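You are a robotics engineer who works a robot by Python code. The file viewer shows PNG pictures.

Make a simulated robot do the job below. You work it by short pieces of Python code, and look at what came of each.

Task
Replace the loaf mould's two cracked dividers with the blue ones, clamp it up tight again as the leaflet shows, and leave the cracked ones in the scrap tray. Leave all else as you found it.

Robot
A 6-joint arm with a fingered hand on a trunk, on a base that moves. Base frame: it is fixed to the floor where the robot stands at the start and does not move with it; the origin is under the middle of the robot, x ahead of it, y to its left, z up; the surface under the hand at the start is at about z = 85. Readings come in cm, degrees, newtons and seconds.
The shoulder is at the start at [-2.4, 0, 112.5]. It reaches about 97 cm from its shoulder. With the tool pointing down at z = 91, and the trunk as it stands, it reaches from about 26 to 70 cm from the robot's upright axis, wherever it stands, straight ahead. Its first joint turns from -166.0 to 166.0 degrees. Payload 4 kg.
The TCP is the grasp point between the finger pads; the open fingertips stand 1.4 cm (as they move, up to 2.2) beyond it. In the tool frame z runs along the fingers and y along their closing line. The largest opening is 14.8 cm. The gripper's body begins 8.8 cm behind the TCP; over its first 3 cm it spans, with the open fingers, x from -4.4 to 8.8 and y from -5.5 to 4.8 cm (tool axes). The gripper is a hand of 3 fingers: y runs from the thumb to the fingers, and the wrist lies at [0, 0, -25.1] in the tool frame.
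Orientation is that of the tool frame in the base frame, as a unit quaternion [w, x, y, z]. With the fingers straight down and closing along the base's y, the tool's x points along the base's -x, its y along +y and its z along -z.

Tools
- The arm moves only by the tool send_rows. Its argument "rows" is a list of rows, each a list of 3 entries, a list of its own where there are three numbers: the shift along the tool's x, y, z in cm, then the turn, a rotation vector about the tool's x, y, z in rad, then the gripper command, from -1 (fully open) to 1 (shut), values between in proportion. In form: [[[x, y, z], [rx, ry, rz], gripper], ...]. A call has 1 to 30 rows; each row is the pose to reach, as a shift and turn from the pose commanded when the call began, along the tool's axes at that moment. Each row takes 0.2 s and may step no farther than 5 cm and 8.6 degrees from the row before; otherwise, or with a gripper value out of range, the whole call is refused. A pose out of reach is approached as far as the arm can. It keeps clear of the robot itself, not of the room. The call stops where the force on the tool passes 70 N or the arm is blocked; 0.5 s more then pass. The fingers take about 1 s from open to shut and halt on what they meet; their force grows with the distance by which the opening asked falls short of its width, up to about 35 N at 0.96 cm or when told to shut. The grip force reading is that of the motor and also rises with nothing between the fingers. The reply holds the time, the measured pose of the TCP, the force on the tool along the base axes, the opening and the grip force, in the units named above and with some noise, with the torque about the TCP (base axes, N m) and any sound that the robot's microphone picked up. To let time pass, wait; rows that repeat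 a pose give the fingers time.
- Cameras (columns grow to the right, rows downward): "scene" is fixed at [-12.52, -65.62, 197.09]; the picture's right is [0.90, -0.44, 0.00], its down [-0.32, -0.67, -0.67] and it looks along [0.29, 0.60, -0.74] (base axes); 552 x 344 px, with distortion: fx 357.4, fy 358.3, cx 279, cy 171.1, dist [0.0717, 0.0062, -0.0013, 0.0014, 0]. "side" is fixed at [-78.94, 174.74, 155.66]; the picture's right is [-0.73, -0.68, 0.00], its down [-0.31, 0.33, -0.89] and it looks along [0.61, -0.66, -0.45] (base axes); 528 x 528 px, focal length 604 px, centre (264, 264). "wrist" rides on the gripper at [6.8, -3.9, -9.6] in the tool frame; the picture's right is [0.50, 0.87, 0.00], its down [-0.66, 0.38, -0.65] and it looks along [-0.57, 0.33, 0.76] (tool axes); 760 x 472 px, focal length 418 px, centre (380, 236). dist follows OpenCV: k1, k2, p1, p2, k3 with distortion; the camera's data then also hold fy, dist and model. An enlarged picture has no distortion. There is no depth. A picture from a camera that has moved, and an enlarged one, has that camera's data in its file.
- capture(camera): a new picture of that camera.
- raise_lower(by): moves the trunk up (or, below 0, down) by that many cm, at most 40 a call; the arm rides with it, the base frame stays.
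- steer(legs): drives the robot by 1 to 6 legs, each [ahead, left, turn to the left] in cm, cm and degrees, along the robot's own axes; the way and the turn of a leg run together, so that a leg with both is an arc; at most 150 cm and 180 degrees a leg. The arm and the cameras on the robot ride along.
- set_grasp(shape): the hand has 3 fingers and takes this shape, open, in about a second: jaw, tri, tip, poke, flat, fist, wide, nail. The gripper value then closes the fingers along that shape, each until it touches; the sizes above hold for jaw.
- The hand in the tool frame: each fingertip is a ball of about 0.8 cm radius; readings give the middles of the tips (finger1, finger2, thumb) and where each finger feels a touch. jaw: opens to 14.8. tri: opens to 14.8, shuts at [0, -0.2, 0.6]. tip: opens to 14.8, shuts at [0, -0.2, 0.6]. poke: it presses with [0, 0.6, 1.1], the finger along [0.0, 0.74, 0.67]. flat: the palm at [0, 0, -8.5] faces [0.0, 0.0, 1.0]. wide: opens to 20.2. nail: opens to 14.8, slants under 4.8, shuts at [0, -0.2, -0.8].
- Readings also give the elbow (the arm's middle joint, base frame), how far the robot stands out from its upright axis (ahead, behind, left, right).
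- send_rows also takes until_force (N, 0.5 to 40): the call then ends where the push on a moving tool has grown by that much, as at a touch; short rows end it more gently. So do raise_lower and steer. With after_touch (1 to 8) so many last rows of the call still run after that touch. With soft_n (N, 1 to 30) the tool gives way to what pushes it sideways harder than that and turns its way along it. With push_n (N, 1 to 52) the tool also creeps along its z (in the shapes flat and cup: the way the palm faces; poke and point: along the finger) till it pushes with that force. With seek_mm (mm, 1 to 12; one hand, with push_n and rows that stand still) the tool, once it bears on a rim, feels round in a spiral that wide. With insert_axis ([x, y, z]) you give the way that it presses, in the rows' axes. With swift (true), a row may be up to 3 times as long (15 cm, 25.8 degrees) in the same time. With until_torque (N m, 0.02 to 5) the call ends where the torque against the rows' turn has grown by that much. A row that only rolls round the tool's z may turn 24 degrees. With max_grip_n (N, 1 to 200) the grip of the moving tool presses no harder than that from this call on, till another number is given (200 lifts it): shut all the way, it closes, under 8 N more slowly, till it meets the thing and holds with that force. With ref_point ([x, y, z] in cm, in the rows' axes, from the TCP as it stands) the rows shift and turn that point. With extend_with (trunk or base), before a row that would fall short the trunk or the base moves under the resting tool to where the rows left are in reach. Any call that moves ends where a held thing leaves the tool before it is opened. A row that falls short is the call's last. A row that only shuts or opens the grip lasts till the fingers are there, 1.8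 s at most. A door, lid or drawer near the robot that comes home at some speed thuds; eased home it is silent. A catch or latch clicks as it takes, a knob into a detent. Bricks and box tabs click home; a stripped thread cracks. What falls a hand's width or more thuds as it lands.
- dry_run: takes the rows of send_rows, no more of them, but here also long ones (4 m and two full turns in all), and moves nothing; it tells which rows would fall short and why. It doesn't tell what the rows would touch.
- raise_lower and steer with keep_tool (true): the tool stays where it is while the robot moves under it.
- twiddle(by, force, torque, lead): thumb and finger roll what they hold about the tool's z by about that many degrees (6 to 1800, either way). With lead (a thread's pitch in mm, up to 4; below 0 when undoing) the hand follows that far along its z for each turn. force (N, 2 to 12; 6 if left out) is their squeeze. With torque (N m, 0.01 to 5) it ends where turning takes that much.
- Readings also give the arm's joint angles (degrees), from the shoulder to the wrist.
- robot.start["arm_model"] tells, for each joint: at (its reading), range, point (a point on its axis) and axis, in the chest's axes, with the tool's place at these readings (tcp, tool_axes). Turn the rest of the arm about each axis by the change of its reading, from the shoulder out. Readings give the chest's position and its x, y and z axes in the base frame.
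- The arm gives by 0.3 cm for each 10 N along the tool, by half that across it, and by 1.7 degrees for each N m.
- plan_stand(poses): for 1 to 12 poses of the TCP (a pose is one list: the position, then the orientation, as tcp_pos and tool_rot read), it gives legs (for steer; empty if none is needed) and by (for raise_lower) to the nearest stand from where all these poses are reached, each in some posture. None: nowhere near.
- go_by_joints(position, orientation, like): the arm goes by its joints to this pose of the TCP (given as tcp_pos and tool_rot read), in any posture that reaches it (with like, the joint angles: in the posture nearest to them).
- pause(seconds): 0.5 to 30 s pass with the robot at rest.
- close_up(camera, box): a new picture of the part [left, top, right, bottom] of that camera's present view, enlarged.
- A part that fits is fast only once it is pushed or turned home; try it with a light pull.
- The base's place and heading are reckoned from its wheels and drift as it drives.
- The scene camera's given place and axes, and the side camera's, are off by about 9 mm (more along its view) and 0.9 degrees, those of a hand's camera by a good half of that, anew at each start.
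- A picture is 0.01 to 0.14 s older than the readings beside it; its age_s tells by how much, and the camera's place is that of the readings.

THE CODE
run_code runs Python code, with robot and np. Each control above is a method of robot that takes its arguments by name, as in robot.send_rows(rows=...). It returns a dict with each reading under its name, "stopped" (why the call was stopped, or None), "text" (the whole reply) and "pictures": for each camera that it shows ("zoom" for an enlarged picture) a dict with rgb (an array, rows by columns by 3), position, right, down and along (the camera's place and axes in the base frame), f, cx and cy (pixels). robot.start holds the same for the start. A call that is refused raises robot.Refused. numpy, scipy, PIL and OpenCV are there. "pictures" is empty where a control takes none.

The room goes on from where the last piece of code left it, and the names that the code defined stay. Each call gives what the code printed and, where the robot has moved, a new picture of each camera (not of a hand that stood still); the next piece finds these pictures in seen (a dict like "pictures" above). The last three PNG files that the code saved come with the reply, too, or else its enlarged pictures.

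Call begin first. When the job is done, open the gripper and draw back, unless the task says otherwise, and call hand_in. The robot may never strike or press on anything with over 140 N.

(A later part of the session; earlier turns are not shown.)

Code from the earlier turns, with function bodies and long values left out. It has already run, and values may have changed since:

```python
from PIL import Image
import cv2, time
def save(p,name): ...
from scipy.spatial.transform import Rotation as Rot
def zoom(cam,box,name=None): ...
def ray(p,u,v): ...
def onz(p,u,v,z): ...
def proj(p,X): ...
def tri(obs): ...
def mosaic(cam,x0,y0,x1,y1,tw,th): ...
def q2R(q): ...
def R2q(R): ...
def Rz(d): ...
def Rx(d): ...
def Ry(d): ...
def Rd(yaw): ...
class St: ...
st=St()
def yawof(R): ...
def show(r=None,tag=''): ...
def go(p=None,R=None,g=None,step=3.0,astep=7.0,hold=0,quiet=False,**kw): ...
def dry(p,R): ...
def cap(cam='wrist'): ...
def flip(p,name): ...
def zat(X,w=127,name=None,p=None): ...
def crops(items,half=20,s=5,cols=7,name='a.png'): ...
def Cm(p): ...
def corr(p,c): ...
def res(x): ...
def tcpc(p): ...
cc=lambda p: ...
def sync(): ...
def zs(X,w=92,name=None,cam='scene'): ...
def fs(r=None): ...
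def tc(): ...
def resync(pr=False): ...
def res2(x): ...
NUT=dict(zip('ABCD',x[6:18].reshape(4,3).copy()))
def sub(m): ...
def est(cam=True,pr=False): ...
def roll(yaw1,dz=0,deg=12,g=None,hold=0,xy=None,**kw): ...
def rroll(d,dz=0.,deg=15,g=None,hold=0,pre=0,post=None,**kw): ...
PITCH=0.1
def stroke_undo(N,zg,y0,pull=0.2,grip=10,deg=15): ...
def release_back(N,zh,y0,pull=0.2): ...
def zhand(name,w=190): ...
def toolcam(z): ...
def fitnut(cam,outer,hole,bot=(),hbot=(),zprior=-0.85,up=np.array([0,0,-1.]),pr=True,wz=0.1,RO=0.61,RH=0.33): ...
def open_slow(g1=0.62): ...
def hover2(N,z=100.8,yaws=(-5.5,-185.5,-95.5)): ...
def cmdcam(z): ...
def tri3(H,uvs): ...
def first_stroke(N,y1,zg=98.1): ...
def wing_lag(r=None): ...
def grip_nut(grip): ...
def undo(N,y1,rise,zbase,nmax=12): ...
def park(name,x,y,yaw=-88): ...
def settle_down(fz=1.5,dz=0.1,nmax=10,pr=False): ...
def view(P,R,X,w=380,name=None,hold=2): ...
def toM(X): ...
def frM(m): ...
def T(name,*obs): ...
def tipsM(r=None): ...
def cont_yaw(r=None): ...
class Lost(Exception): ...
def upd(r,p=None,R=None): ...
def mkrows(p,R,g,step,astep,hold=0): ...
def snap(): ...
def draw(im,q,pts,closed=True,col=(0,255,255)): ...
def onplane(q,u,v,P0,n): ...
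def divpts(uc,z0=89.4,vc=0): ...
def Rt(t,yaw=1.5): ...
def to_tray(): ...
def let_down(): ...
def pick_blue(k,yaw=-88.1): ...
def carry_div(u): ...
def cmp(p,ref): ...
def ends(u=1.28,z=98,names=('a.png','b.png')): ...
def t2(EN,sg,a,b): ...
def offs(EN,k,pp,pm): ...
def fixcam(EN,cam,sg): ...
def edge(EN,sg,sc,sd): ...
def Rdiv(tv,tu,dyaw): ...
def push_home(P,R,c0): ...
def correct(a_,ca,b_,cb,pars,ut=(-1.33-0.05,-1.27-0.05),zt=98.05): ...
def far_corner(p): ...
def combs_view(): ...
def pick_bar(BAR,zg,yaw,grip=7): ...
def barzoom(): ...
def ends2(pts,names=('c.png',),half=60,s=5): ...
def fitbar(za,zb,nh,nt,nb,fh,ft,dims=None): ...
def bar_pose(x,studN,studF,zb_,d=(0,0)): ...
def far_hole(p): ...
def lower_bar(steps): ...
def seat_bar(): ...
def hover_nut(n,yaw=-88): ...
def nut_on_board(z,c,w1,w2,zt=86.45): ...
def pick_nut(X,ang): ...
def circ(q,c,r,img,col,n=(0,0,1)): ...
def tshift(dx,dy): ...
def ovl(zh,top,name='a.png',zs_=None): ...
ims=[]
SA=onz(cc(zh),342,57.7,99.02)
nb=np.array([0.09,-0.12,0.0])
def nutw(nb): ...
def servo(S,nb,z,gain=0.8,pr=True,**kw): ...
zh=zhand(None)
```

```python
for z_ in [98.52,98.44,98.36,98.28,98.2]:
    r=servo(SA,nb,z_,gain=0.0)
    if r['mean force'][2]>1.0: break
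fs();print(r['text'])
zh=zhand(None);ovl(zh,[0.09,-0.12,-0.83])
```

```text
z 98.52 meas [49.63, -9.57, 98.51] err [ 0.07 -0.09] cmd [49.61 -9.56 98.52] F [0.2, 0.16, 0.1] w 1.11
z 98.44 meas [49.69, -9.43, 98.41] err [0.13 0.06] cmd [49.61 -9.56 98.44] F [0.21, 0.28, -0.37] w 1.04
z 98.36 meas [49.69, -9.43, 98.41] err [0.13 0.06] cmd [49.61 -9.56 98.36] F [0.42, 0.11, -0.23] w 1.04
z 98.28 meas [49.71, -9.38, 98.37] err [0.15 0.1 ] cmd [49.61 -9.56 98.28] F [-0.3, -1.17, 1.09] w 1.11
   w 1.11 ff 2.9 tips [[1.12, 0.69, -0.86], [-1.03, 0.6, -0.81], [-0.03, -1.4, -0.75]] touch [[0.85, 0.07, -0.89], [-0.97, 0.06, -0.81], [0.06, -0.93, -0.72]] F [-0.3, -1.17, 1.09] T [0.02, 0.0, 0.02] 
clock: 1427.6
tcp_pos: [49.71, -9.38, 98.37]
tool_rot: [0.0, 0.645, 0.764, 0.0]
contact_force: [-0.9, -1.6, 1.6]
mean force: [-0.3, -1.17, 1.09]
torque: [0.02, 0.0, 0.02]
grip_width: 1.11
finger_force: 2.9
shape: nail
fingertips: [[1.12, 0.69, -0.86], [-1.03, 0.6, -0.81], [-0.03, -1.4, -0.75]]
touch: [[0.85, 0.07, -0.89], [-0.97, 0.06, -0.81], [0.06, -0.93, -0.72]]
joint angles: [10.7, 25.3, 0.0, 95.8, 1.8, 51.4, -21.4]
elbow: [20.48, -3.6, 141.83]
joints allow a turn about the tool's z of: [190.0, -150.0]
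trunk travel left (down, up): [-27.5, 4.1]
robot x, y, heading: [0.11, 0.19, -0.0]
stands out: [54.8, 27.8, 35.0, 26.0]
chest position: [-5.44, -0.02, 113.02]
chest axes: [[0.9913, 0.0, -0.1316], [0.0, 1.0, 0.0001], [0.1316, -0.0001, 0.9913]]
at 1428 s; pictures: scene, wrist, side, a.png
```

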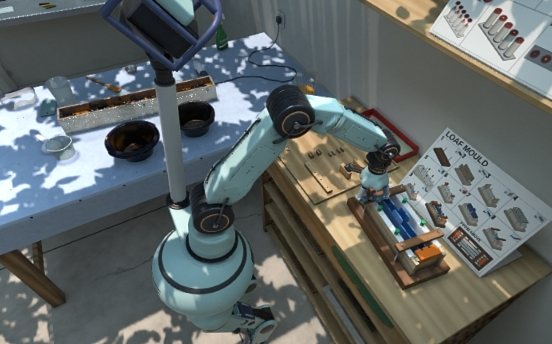

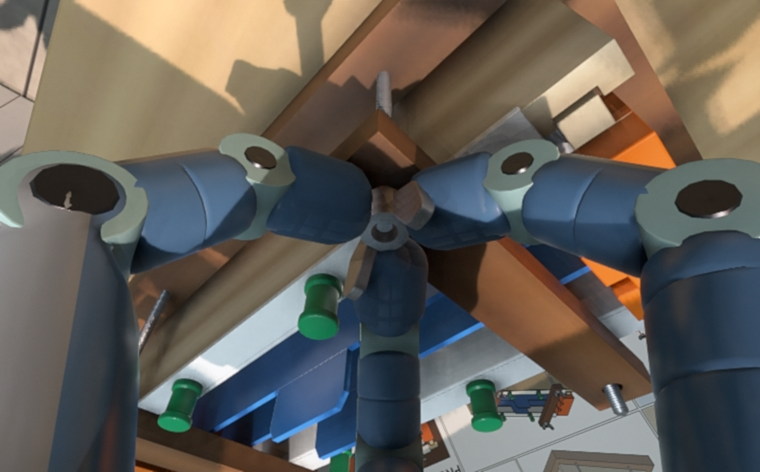

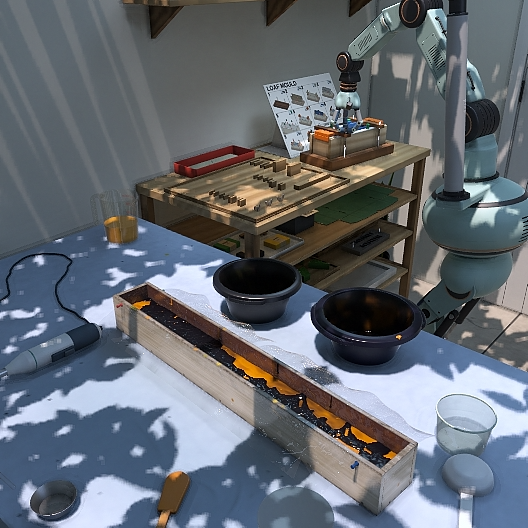

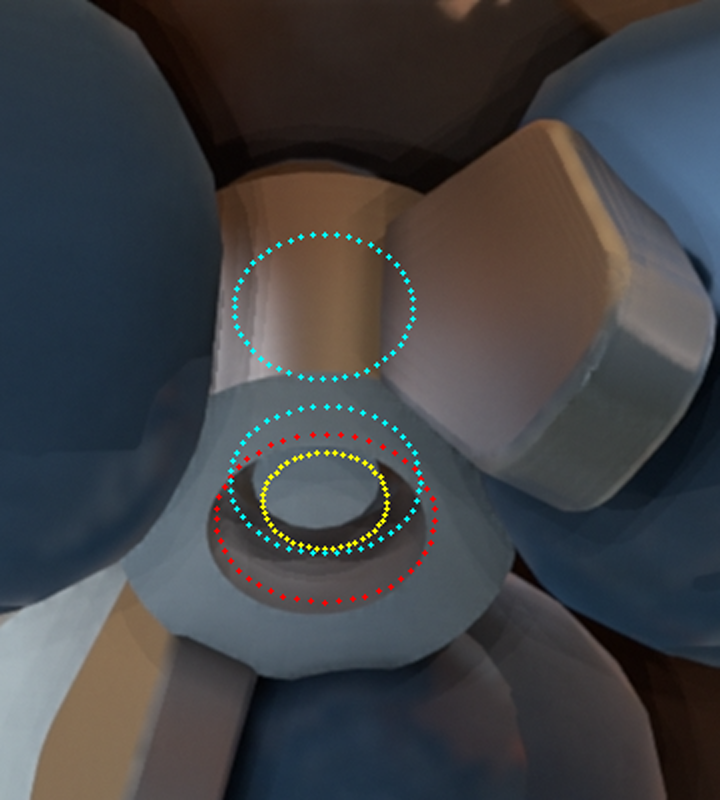

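```python
def aroll(d,C,dz=0.,deg=12,hold=2,shrink=1.0,g=None,**kw):
    "turn by d deg of yaw about the vertical axis through C"
    g=st.g if g is None else g
    n=int(np.ceil(abs(d)/min(deg,8)));rows=[]
    off=st.p[:2]-np.array(C[:2])
    for i in range(n):
        f=(i+1)/n;a=np.radians(d*f);c,s=np.cos(a),np.sin(a)
        o=np.array([c*off[0]-s*off[1],s*off[0]+c*off[1]])*(1+(shrink-1)*f)
        P=np.array([C[0]+o[0],C[1]+o[1],st.p[2]+dz*f])
        rows.append([[float(x) for x in st.R.T@(P-st.p)],[0,0,float(-a)],float(g)])
    rows+=[rows[-1]]*hold
    pe=st.p+st.R@np.array(rows[-1][0]);Re=st.R@Rot.from_rotvec(rows[-1][1]).as_matrix()
    r=robot.send_rows(rows=rows,**kw);st.g=g;upd(r,pe,Re)
    if r['stopped']:
        y=yawof(st.R);st.yaw=y+360*round((st.yaw+d/2-y)/360)
    else: st.yaw+=d
    return r
CA=np.array([49.42,-9.44])
go([49.56,-9.52,98.26],hold=2,quiet=True);fs()
r=aroll(-80,CA,dz=-0.03,hold=3);show();fs();print(wing_lag())
r=aroll(-85,CA,dz=-0.03,hold=3);show();fs();print(wing_lag(),r.get('sound'),r['text'][-600:])
zh=zhand('a.png')
```

```text
w 1.11 ff 3.3 tips [[1.12, 0.69, -0.86], [-1.03, 0.6, -0.81], [-0.03, -1.4, -0.75]] touch [[0.89, 0.12, -0.82], [-0.88, -0.03, -0.87], [0.05, -0.94, -0.71]] F [-0.38, -1.45, 1.96] T [0.02, 0.02, 0.01] 
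 t 1431.2 p [49.47 -9.54 98.34] yaw -160.0 z [-0.004, 0.001, -1.0] F [0.9, 0.1, 0.7] T [0.01, -0.03, 0.02] w 1.15 ff 3.6  
   w 1.15 ff 3.6 tips [[1.1, 0.59, -0.93], [-0.99, 0.66, -0.9], [-0.09, -1.34, -0.94]] touch [[0.56, 0.23, -0.83], [-1.07, 0.11, -0.88], [-0.03, -0.79, -0.69]] F [0.8, -0.4, 0.94] T [0.01, -0.03, 0.02] 
1.918280325146825
 t 1434.1 p [49.3  -9.41 98.24] yaw 114.9 z [0.002, -0.001, -1.0] F [-1.8, -2.5, 0.4] T [0.06, 0.0, 0.01] w 1.17 ff 2.9  
   w 1.17 ff 2.9 tips [[1.1, 0.59, -0.93], [-0.99, 0.66, -0.9], [-0.09, -1.34, -0.94]] touch [[0.56, 0.25, -0.74], [-1.01, 0.1, -0.96], [-0.02, -0.74, -0.76]] F [-1.07, -2.81, 1.78] T [0.06, 0.0, 0.01] 
1.918280325146825 None 0.06, 0.0, 0.01]
grip_width: 1.17
finger_force: 2.9
shape: nail
fingertips: [[1.1, 0.59, -0.93], [-0.99, 0.66, -0.9], [-0.09, -1.34, -0.94]]
touch: [[0.56, 0.25, -0.74], [-1.01, 0.1, -0.96], [-0.02, -0.74, -0.76]]
joint angles: [10.7, 25.0, 0.0, 96.6, 1.7, 50.9, 143.6]
elbow: [20.75, -3.63, 142.12]
joints allow a turn about the tool's z of: [30.0, -310.0]
trunk travel left (down, up): [-27.5, 4.1]
robot x, y, heading: [0.11, 0.19, -0.0]
stands out: [58.3, 27.8, 35.0, 26.0]
chest position: [-5.45, -0.02, 113.02]
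chest axes: [[0.9913, 0.0, -0.1315], [0.0, 1.0, 0.0002], [0.1315, -0.0002, 0.9913]]
at 1434 s; pictures: scene, wrist, side, a.png
```

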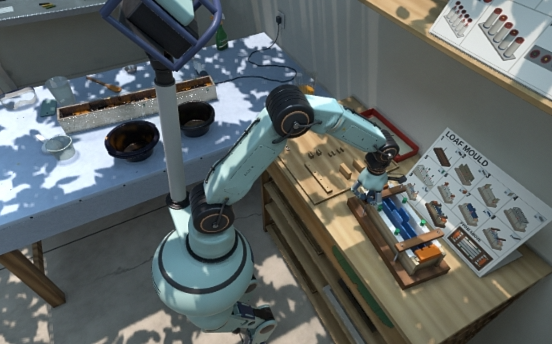

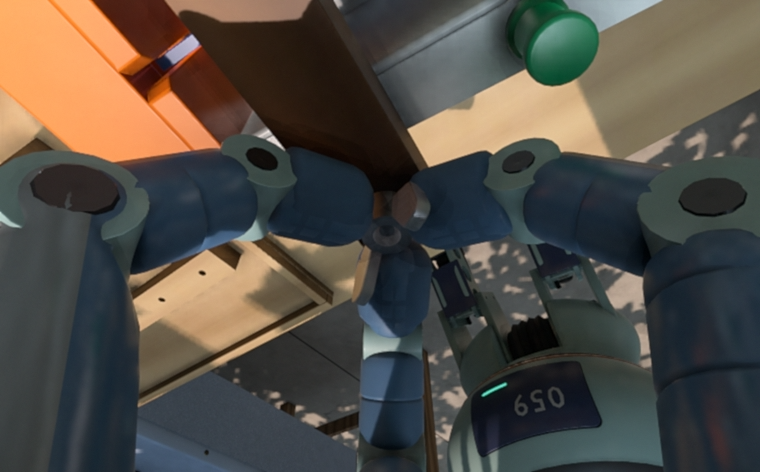

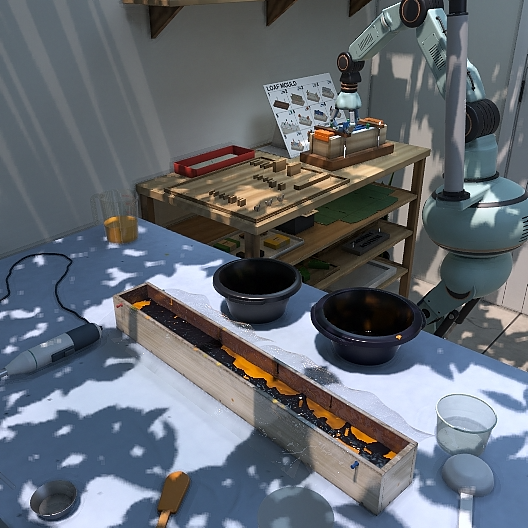

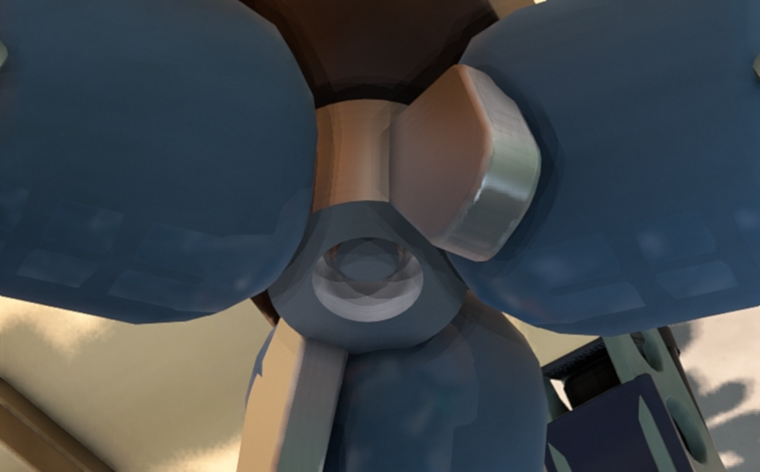

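```python
for dz in (0.12,0.12,0.1):
    r=go(st.p+[0,0,dz],hold=3,quiet=True);print(st.p,r['tcp_pos'],r['mean force'],r['grip_width'])
    if r['mean force'][2]<-1.2: break
zh=zhand('a.png')
```

```text
[49.26 -9.4  98.32] [49.29, -9.36, 98.29] [-1.21, -4.58, -0.36] 1.16
[49.26 -9.4  98.44] [49.25, -9.36, 98.37] [-0.94, -4.43, -1.4] 1.17
at 1436 s; pictures: scene, wrist, side, a.png
```

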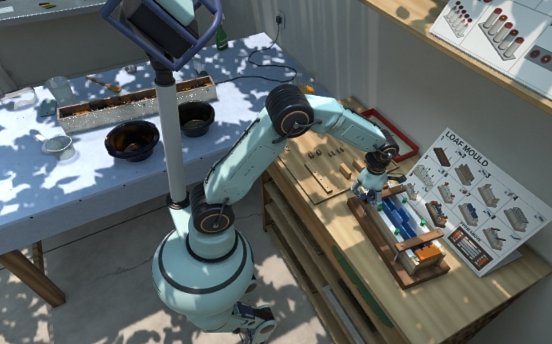

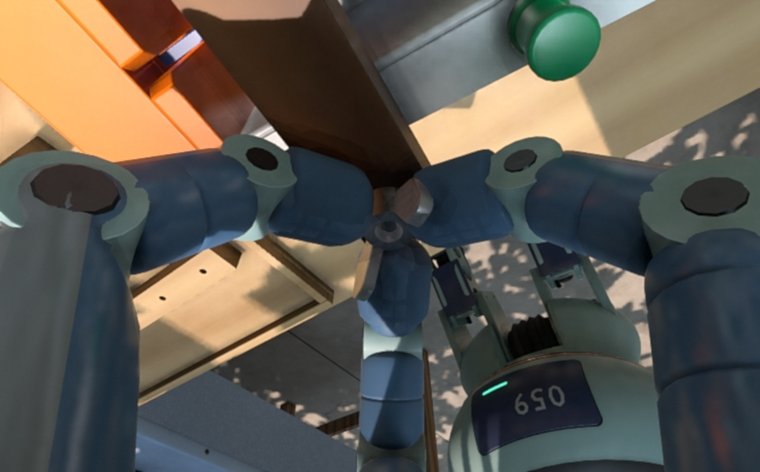

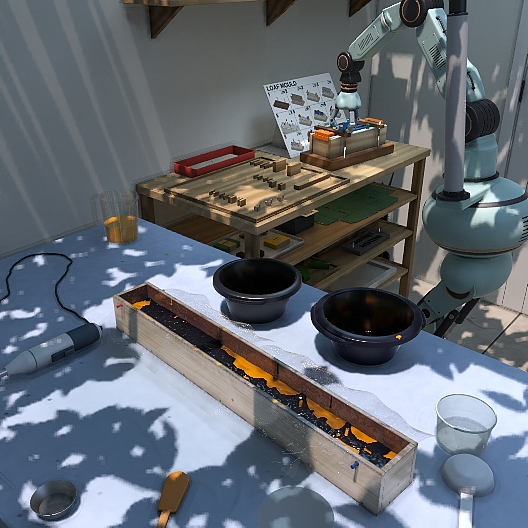

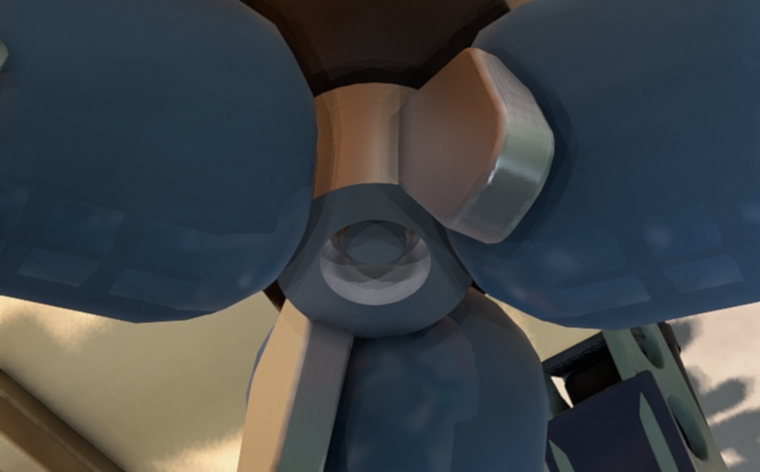

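```python
def rel2(N,zh,y0):
    r=go(g=0.6,hold=2,quiet=True)
    r=go([N[0],N[1],zh],Rd(st.yaw),step=1.5,quiet=True);est(cam=False)
    r=rroll(y0-st.yaw,deg=22.5,hold=1);est(cam=False)
def doup(N,y1,rise,nmax=12,zbase=98.1,tq=0.1,grip=9):
    "starts hovering, open, lined up with the wings; ends hovering unless the torque rises"
    for k in range(nmax):
        zg=zbase+max(rise-0.2,0)
        r=go([N[0],N[1],zg],Rd(st.yaw),g=0.6,step=1.0,hold=1,quiet=True)
        if r['stopped'] or np.linalg.norm(r['contact_force'])>4: fs();return rise,'hit'
        est(cam=False)
        r=grip_nut(grip);w=r['grip_width']
        if not 0.6<w<1.6: fs();return rise,'grip'
        d=y1-st.yaw;y0=st.yaw
        r=rroll(d,dz=PITCH*d/360 if rise>0.2 else 0,deg=12 if rise>0.17 else 6.7,hold=3,until_torque=tq);rise+=PITCH*(st.yaw-y0)/360
        lag=np.clip(wing_lag(),-15,15)
        print('rise %.3f yaw %.1f w %.2f'%(rise,st.yaw,w),'F',r.get('mean force',r['contact_force']),'Tz',r['torque'][2],'w',r['grip_width'],'lag %.1f'%lag,r['stopped'] or '')
        if r['stopped'] or abs(r['torque'][2])>0.07: return rise,'stop'
        rel2(N,zbase+max(rise,0)+2.5,y1+180+lag)
    return rise,'more'
print(PITCH)
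N=NUT['A']=np.array([49.40,-9.45,98.84])
go(st.p-[0,0,0.15],quiet=True)
rel2(N,101.0,-60)
p=snap();z=zat([N[0],N[1],99.3],190,'a.png',p)
print(st.yaw,st.p)
```

```text
0.1
-60.0 [ 49.38  -9.45 100.97]
at 1441 s; pictures: scene, wrist, side, a.png
```

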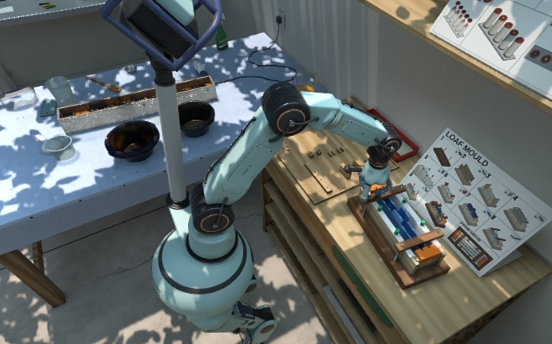

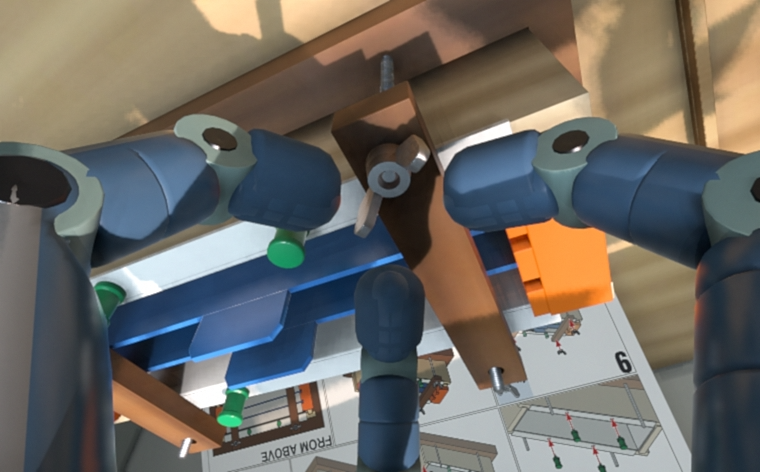

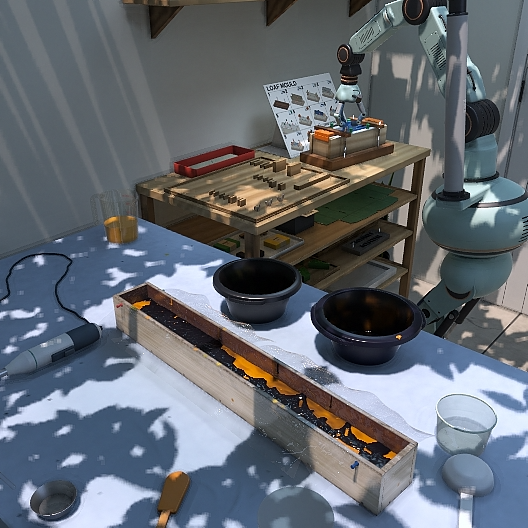

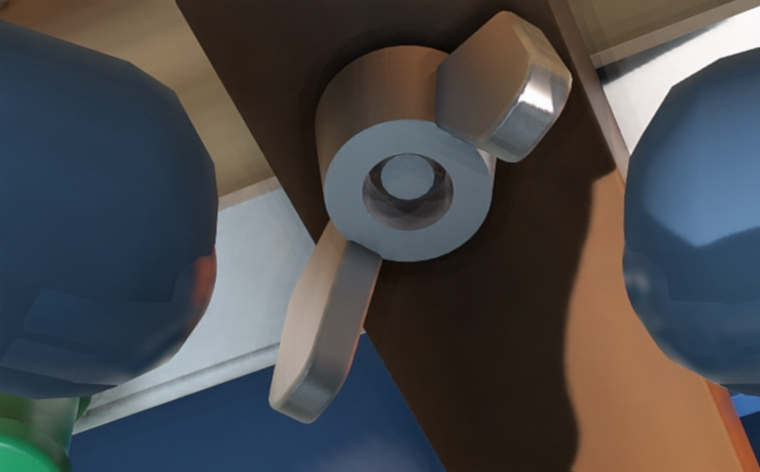

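```python
def wang(z,w1,w2,zt):
    q=cc(z);d=onz(q,*w1,zt+0.97)-onz(q,*w2,zt+0.97);return np.degrees(np.arctan2(d[1],d[0]))
print(wang(z,(540,120),(297,410),99.22), onz(cc(z),408,191,99.22))
rise,why=doup(N,-120,0.38,nmax=4);print(rise,why)
p=snap();z=zat([N[0],N[1],99.1],190,'a.png',p)
```

```text
116.75087365970506 [49.39 -9.5  99.22]
rise 0.363 yaw -120.0 w 1.22 F [-0.42, -2.82, 2.66] Tz 0.05 w 1.26 lag 0.5 
rise 0.313 yaw -120.0 w 1.13 F [0.21, -4.48, 1.36] Tz 0.04 w 1.13 lag -1.8 
rise 0.264 yaw -120.0 w 1.15 F [2.55, 0.21, 1.55] Tz 0.05 w 1.23 lag 3.3 
rise 0.213 yaw -120.0 w 1.12 F [4.46, -2.21, -0.42] Tz 0.02 w 1.03 lag 4.9 
0.21276107113228573 more
at 1488 s; pictures: scene, wrist, side, a.png
```

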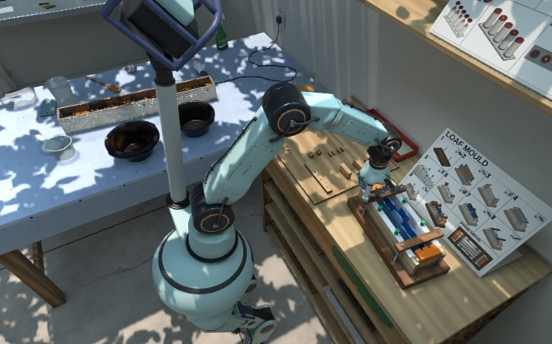

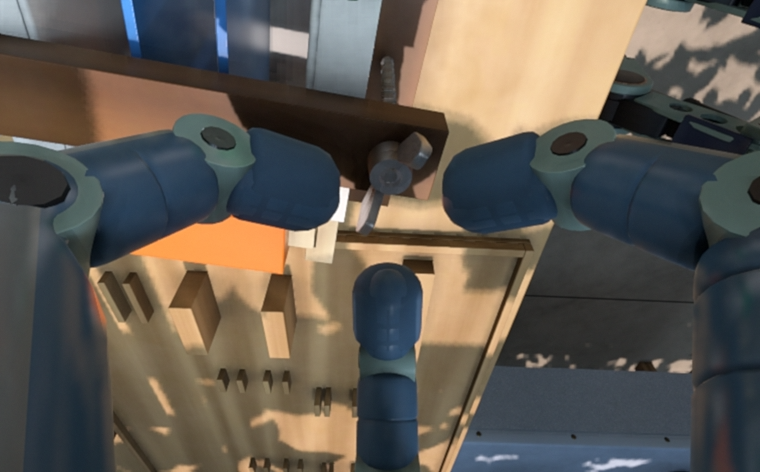

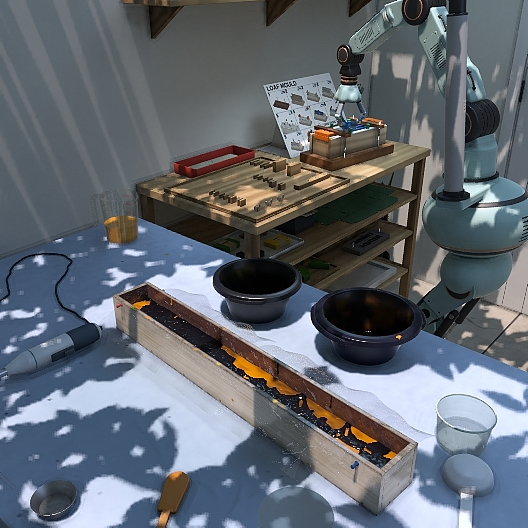

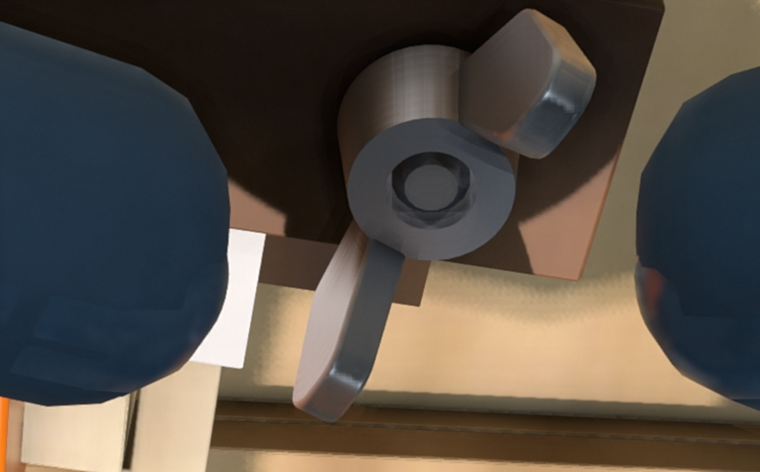

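```python
rise,why=doup(N,-120,rise,nmax=2);print(rise,why)
RISE={'A':rise};WY={'A':st.yaw}
p=snap();z=zat([N[0],N[1],99.1],190,'a.png',p)
if why=='more':
    go([N[0],N[1],104],step=1.5,quiet=True)
    rroll(-88-st.yaw,deg=20,hold=1);est()
    zb=hover_nut('B')
```

```text
rise 0.161 yaw -120.0 w 0.96 F [1.45, -3.31, 0.21] Tz 0.04 w 0.92 lag -0.6 
rise 0.112 yaw -120.0 w 0.97 F [0.05, -0.05, 0.07] Tz 0.03 w 0.92 lag 2.0 
0.11155320047632572 more
at 1522 s; pictures: scene, wrist, side, a.png, b.png
```

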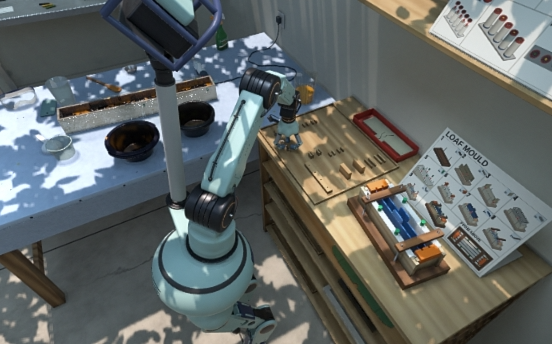

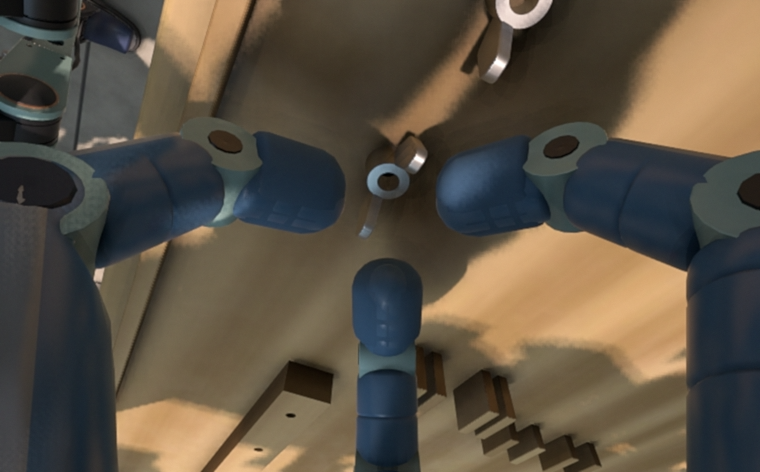

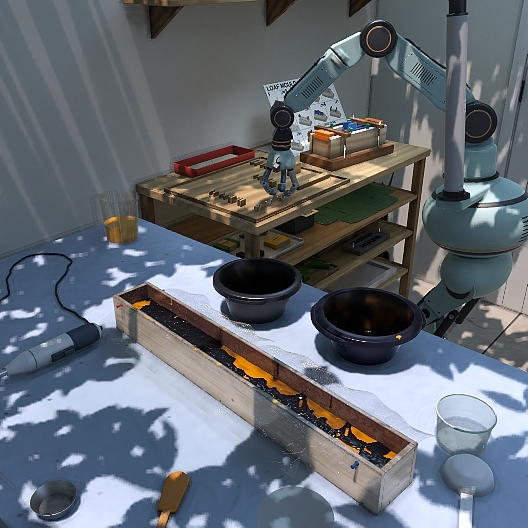

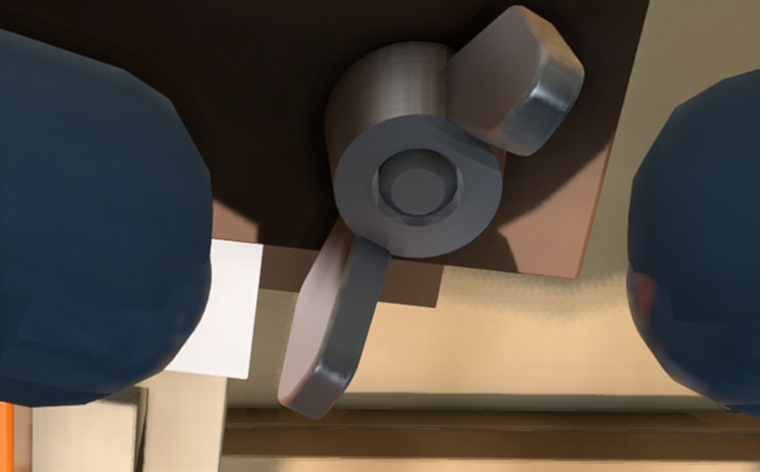

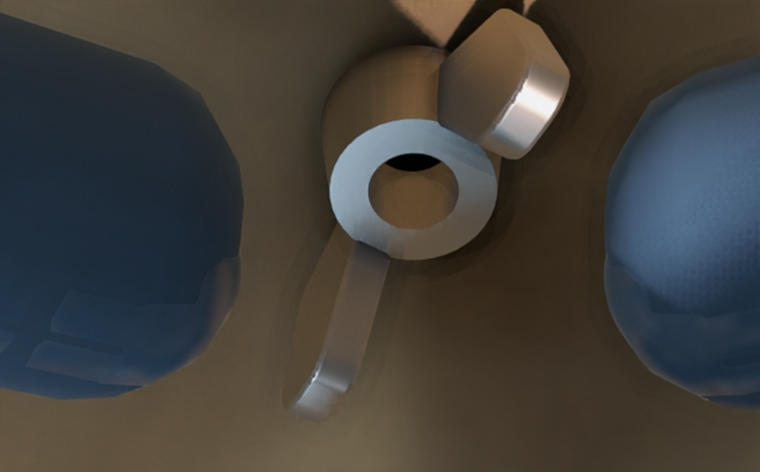

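```python
X,ang=nut_on_board(zb,(413.5,191),(533,110),(322,392))
Z0,Z1,Z2=pick_nut(X,ang)
```

```text
[array([41.73, 35.93, 86.45]), array([41.82, 35.83, 86.45])] -88.46445082539286
[0.01, -0.18, -0.53]
board at 85.58593025731263 [0.15, -0.2, 1.89]
   w 1.16 ff 2.7 tips [[0.96, 0.57, -0.89], [-1.1, 0.69, -0.87], [-0.05, -1.38, -0.77]] touch [[0.73, -0.01, -0.85], [-0.82, 0.21, -0.7], [-0.06, -0.97, -0.54]] F [-0.26, -0.37, 1.76] T [0.0, 0.0, 0.02] 
   w 1.13 ff 3.0 tips [[0.96, 0.57, -0.89], [-1.09, 0.68, -0.77], [0.03, -1.53, -0.81]] touch [[0.82, -0.15, -0.8], [-0.86, 0.13, -0.8], [-0.18, -0.89, -0.81]] F [0.02, 0.09, 0.17] T [0.02, 0.0, 0.01]
at 1533 s; pictures: scene, wrist, side, a.png
```

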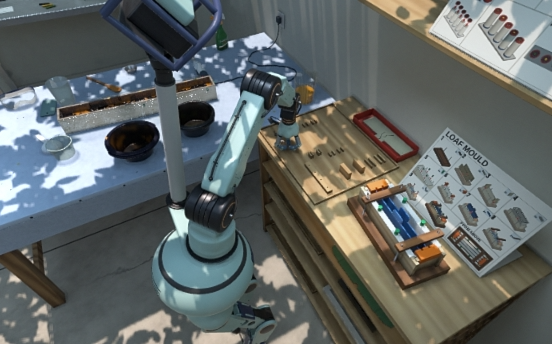

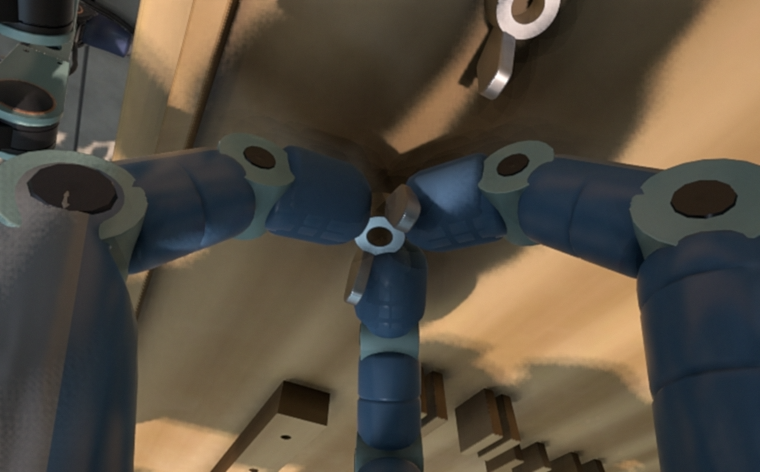

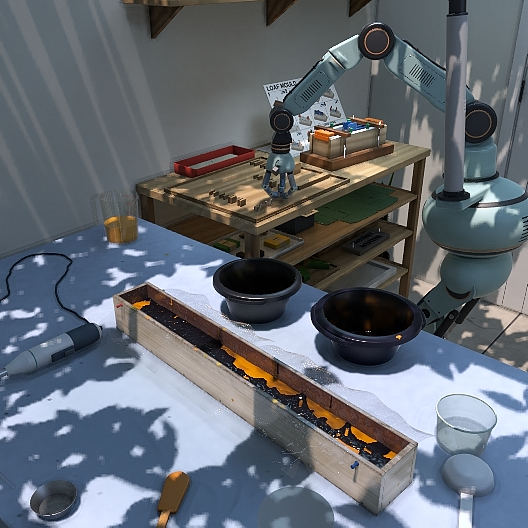

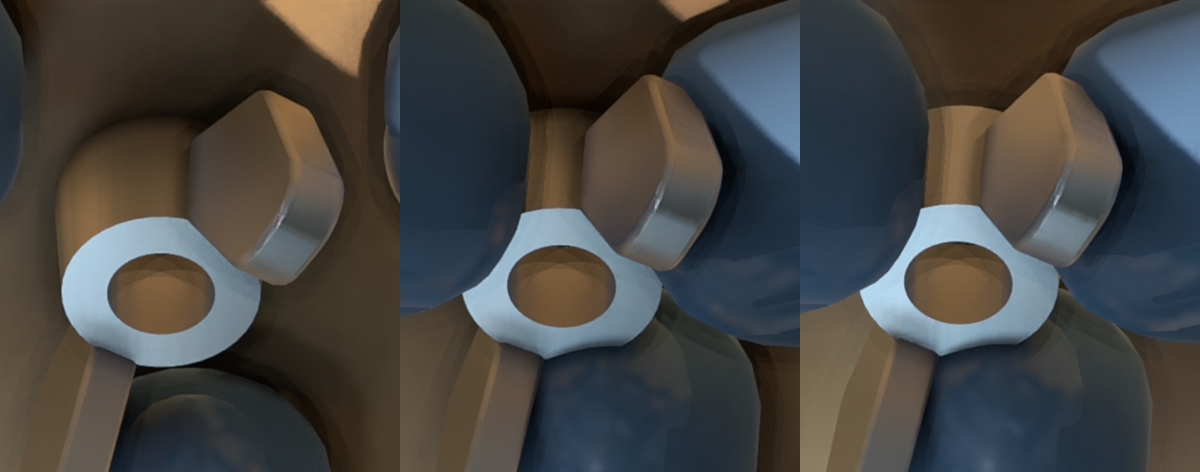

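```python
def carry(n,yaw):
    N=NUT[n]
    go([st.p[0],st.p[1],104],step=1.5,quiet=True)
    go([N[0],N[1],104],step=2.5,hold=1,quiet=True);est()
    rroll(yaw-st.yaw,deg=10,hold=1);est()
    go([N[0],N[1],101.0],Rd(yaw),step=0.6,hold=3,quiet=True);p=snap();fs()
    zh=zhand('a.png');print(proj(cc(zh),[N[0],N[1],99.02]),st.p,st.last['tcp_pos']);return zh
zh=carry('B',55)
```

```text
w 1.12 ff 3.3 tips [[0.96, 0.57, -0.89], [-1.09, 0.68, -0.77], [0.02, -1.37, -0.76]] touch [[0.73, -0.08, -0.89], [-0.89, 0.14, -0.83], [-0.18, -0.88, -0.77]] F [0.07, -0.13, 0.08] T [0.02, 0.01, -0.01] 
[378.75  24.39] [ 62.87 -10.73 101.  ] [62.93, -10.7, 100.99]
at 1545 s; pictures: scene, wrist, side, a.png
```

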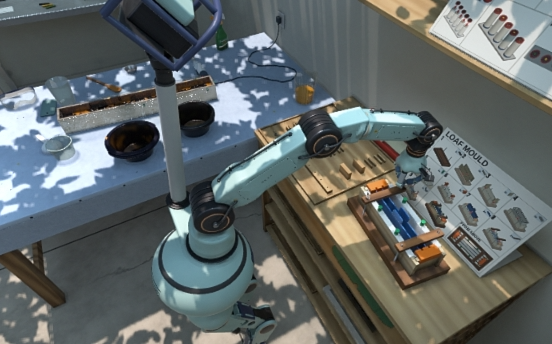

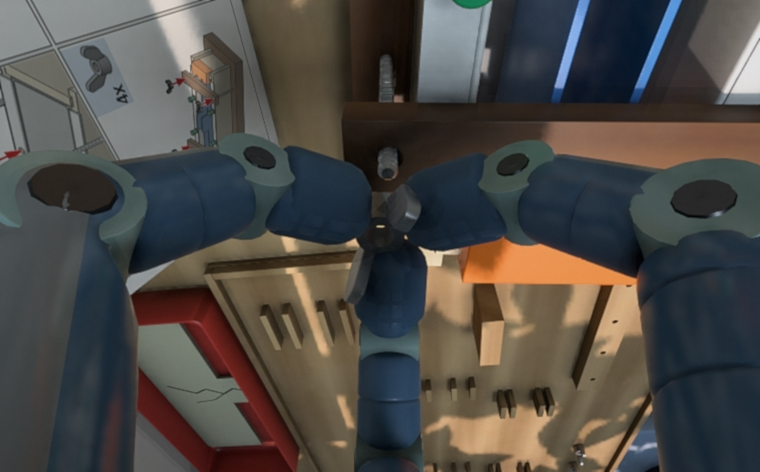

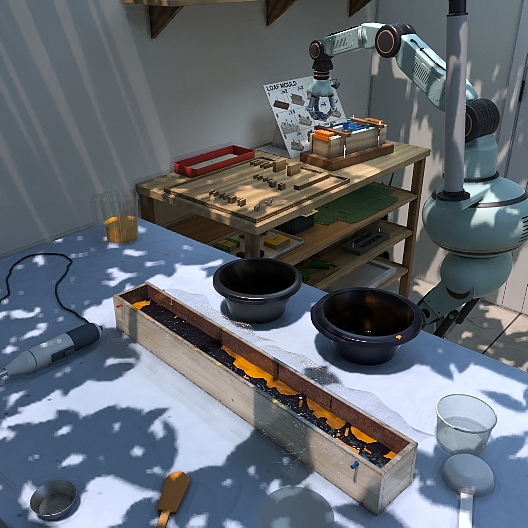

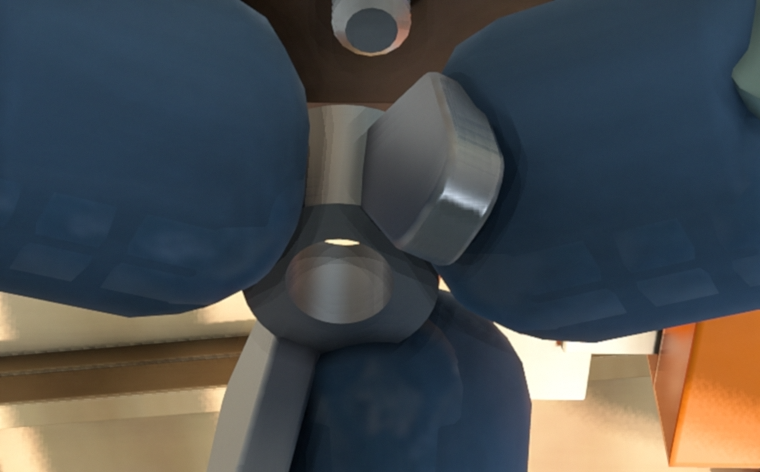

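```python
def place(zh,spx,hpx,n):
    S=onz(cc(zh),*spx,99.02);nb=onz(toolcam(zh),*hpx,-0.83);nb[2]=0
    print('stud',S,'prior',NUT[n],'nut in tool',nb)
    S[:2]=0.65*S[:2]+0.35*NUT[n][:2]
    P=S-st.R@nb
    es=[]
    for z_ in [100.4,100.0,99.7,99.5,99.35,99.2]:
        b=np.mean(es+[np.zeros(2)]*2,0)
        r=go([P[0]-b[0],P[1]-b[1],z_],step=0.3,hold=2,quiet=True);es.append((np.array(r['tcp_pos'])-st.p)[:2])
    b=np.mean(es+[np.zeros(2)]*2,0);print('bias',b)
    for z_ in np.arange(99.1,98.25,-0.08):
        r=go([P[0]-b[0],P[1]-b[1],z_],hold=3,quiet=True)
        print('z %.2f'%z_,'meas',r['tcp_pos'],'err',(nutw(nb)-S)[:2].round(2),'F',r['mean force'],'w',r['grip_width'])
        if r['mean force'][2]>1.2: break
    zh=zhand('a.png');return S,nb
SB,nb=place(zh,(372,31),(338.5,281),'B')
```

```text
stud [ 62.92 -10.68  99.02] prior [ 62.86 -10.73  98.85] nut in tool [-0.14 -0.16  0.  ]
bias [0.02 0.03]
z 99.10 meas [62.78, -10.56, 99.09] err [0.09 0.16] F [0.21, 0.2, -0.41] w 1.12
z 99.02 meas [62.62, -10.62, 99.07] err [-0.07  0.1 ] F [-0.01, 0.04, -0.35] w 1.12
z 98.94 meas [62.62, -10.61, 99.08] err [-0.07  0.11] F [-0.08, -0.3, -0.18] w 1.12
z 98.86 meas [62.59, -10.67, 98.86] err [-0.1   0.05] F [0.69, 0.27, -0.03] w 1.12
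z 98.78 meas [62.59, -10.68, 98.86] err [-0.1   0.04] F [0.8, 0.33, -0.31] w 1.12
z 98.70 meas [62.47, -10.8, 98.61] err [-0.22 -0.08] F [0.31, 0.45, -0.06] w 1.12
z 98.62 meas [62.6, -10.76, 98.65] err [-0.09 -0.04] F [-0.17, -0.08, -0.26] w 1.12
z 98.54 meas [62.73, -10.7, 98.53] err [0.04 0.02] F [-0.1, 0.13, -0.39] w 1.12
z 98.46 meas [62.62, -10.62, 98.44] err [-0.07  0.1 ] F [0.05, 1.05, -0.65] w 1.08
z 98.38 meas [62.63, -10.62, 98.44] err [-0.06  0.1 ] F [-0.12, 0.4, -0.64] w 1.08
z 98.30 meas [62.67, -10.63, 98.4] err [-0.02  0.09] F [-2.01, 1.7, 0.91] w 1.07
at 1560 s; pictures: scene, wrist, side, a.png
```

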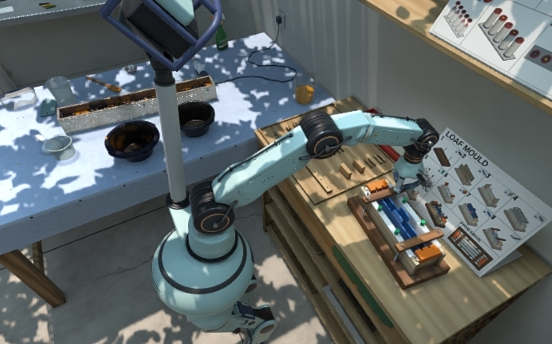

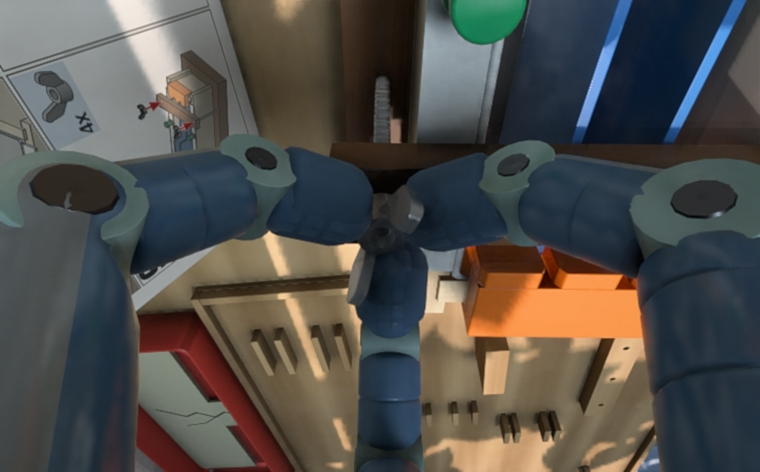

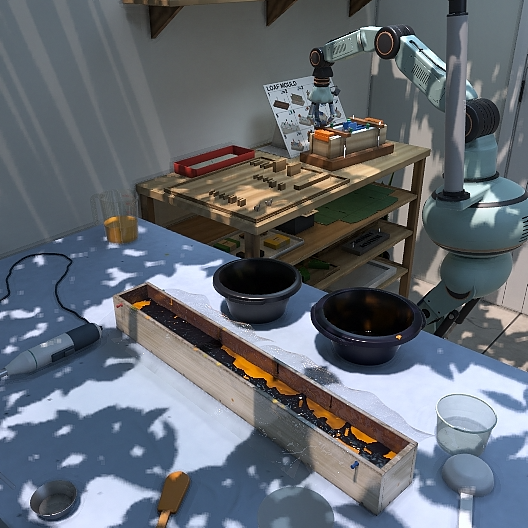

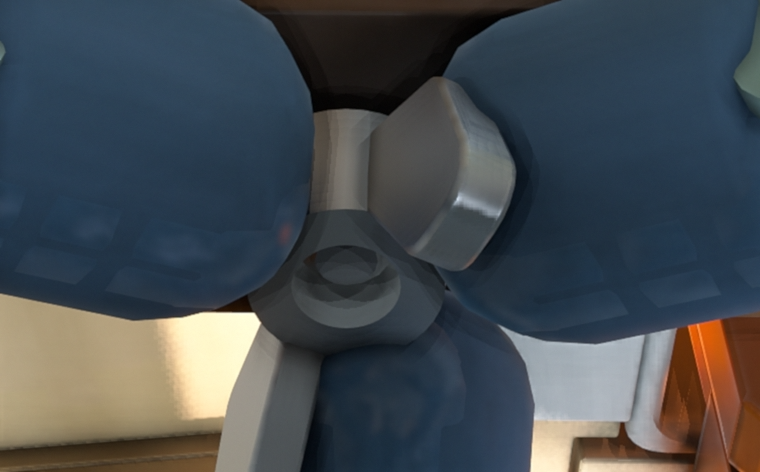

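```python
def start_thread(n,S,y1):
    C=(S[:2]+NUT[n][:2])/2
    go(st.p-[0,0,0.04],quiet=True)
    r=aroll(y1-st.yaw,C,dz=-0.06,hold=3,shrink=0.5,until_torque=0.12);show();fs()
    zt=st.p[2];ok=False
    for dz in (0.14,0.12,0.1):
        r=go(st.p+[0,0,dz],hold=3,quiet=True);print(st.p,r['tcp_pos'],r['mean force'],r['grip_width'])
        if r['mean force'][2]<-1.0: ok=True;break
    zh=zhand('b.png')
    go([st.p[0],st.p[1],zt+0.08],quiet=True)
    NUT[n][:2]=C
    return ok
ok=start_thread('B',SB,-120);print(ok,wing_lag())
if ok:
    N=NUT['B'];rel2(N,101.0,62)
    p=snap();z=zat([N[0],N[1],99.3],190,'a.png',p)
```

```text
t 1565.5 p [ 63.1  -10.56  98.22] yaw -120.2 z [-0.001, -0.003, -1.0] F [2.8, -0.1, 2.3] T [0.0, 0.03, 0.03] w 1.16 ff 2.8  
   w 1.16 ff 2.8 tips [[0.96, 0.57, -0.89], [-1.04, 0.81, -0.89], [-0.01, -1.41, -0.92]] touch [[0.57, 0.16, -0.76], [-1.03, 0.26, -0.97], [-0.2, -0.69, -0.7]] F [3.12, -0.83, 2.52] T [0.0, 0.03, 0.03] 
[ 62.98 -10.69  98.34] [63.14, -10.74, 98.33] [3.41, -0.53, 0.02] 1.15
[ 62.98 -10.69  98.46] [63.16, -10.69, 98.32] [3.47, 0.44, -1.97] 1.14
True 6.842773412630944
at 1572 s; pictures: scene, wrist, side, b.png, a.png
```

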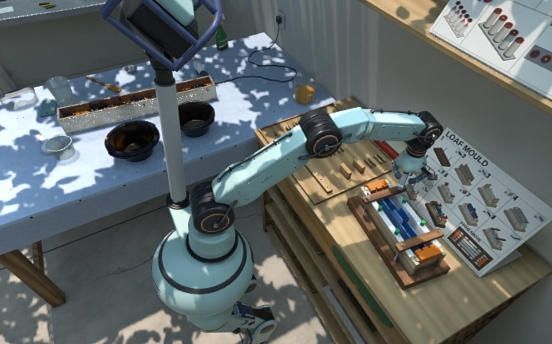

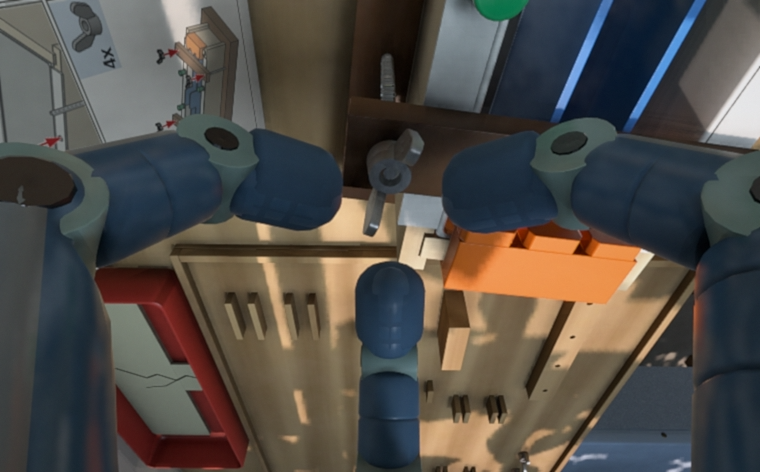

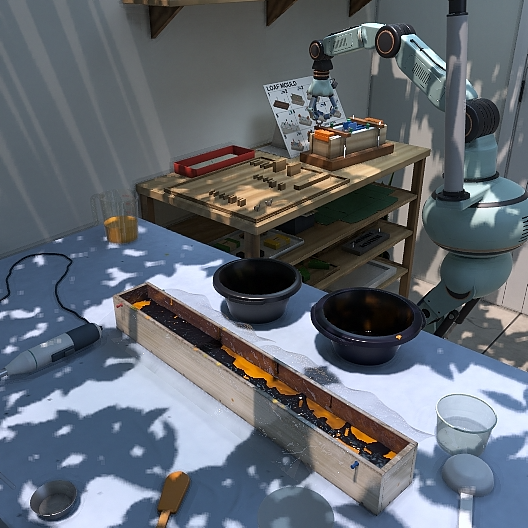

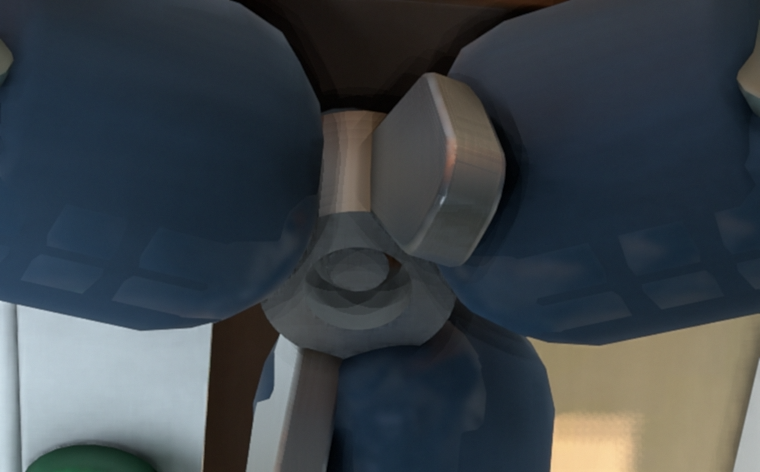

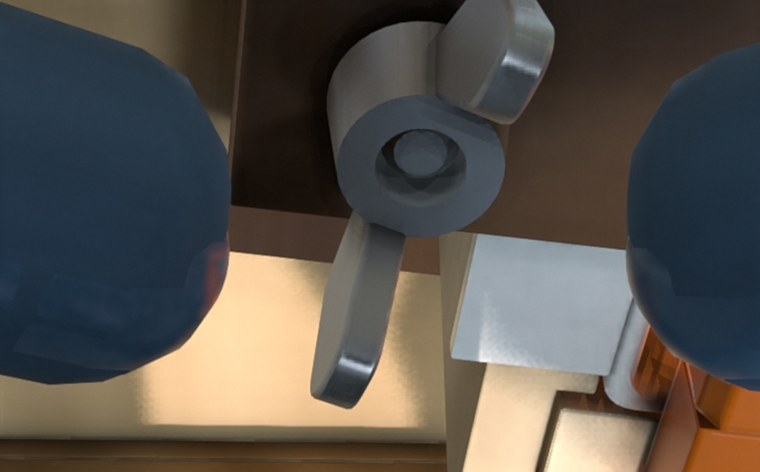

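```python
print(wang(z,(527,80),(340,392),99.22))
rise,why=doup(N,-122,0.38,nmax=5);print(rise,why)
RISE['B']=rise;WY['B']=st.yaw
p=snap();z=zat([N[0],N[1],99.1],190,'a.png',p)
```

```text
-113.01269008329021
rise 0.329 yaw -122.0 w 1.08 F [4.89, 0.35, 3.11] Tz 0.02 w 1.07 lag 3.7 
rise 0.278 yaw -122.0 w 1.14 F [3.97, 1.04, -0.08] Tz 0.07 w 1.15 lag 4.6 
rise 0.227 yaw -122.0 w 1.17 F [4.95, -0.74, -0.07] Tz 0.08 w 1.06 lag 6.4 
0.22658525249087164 stop
at 1605 s; pictures: scene, wrist, side, a.png
```

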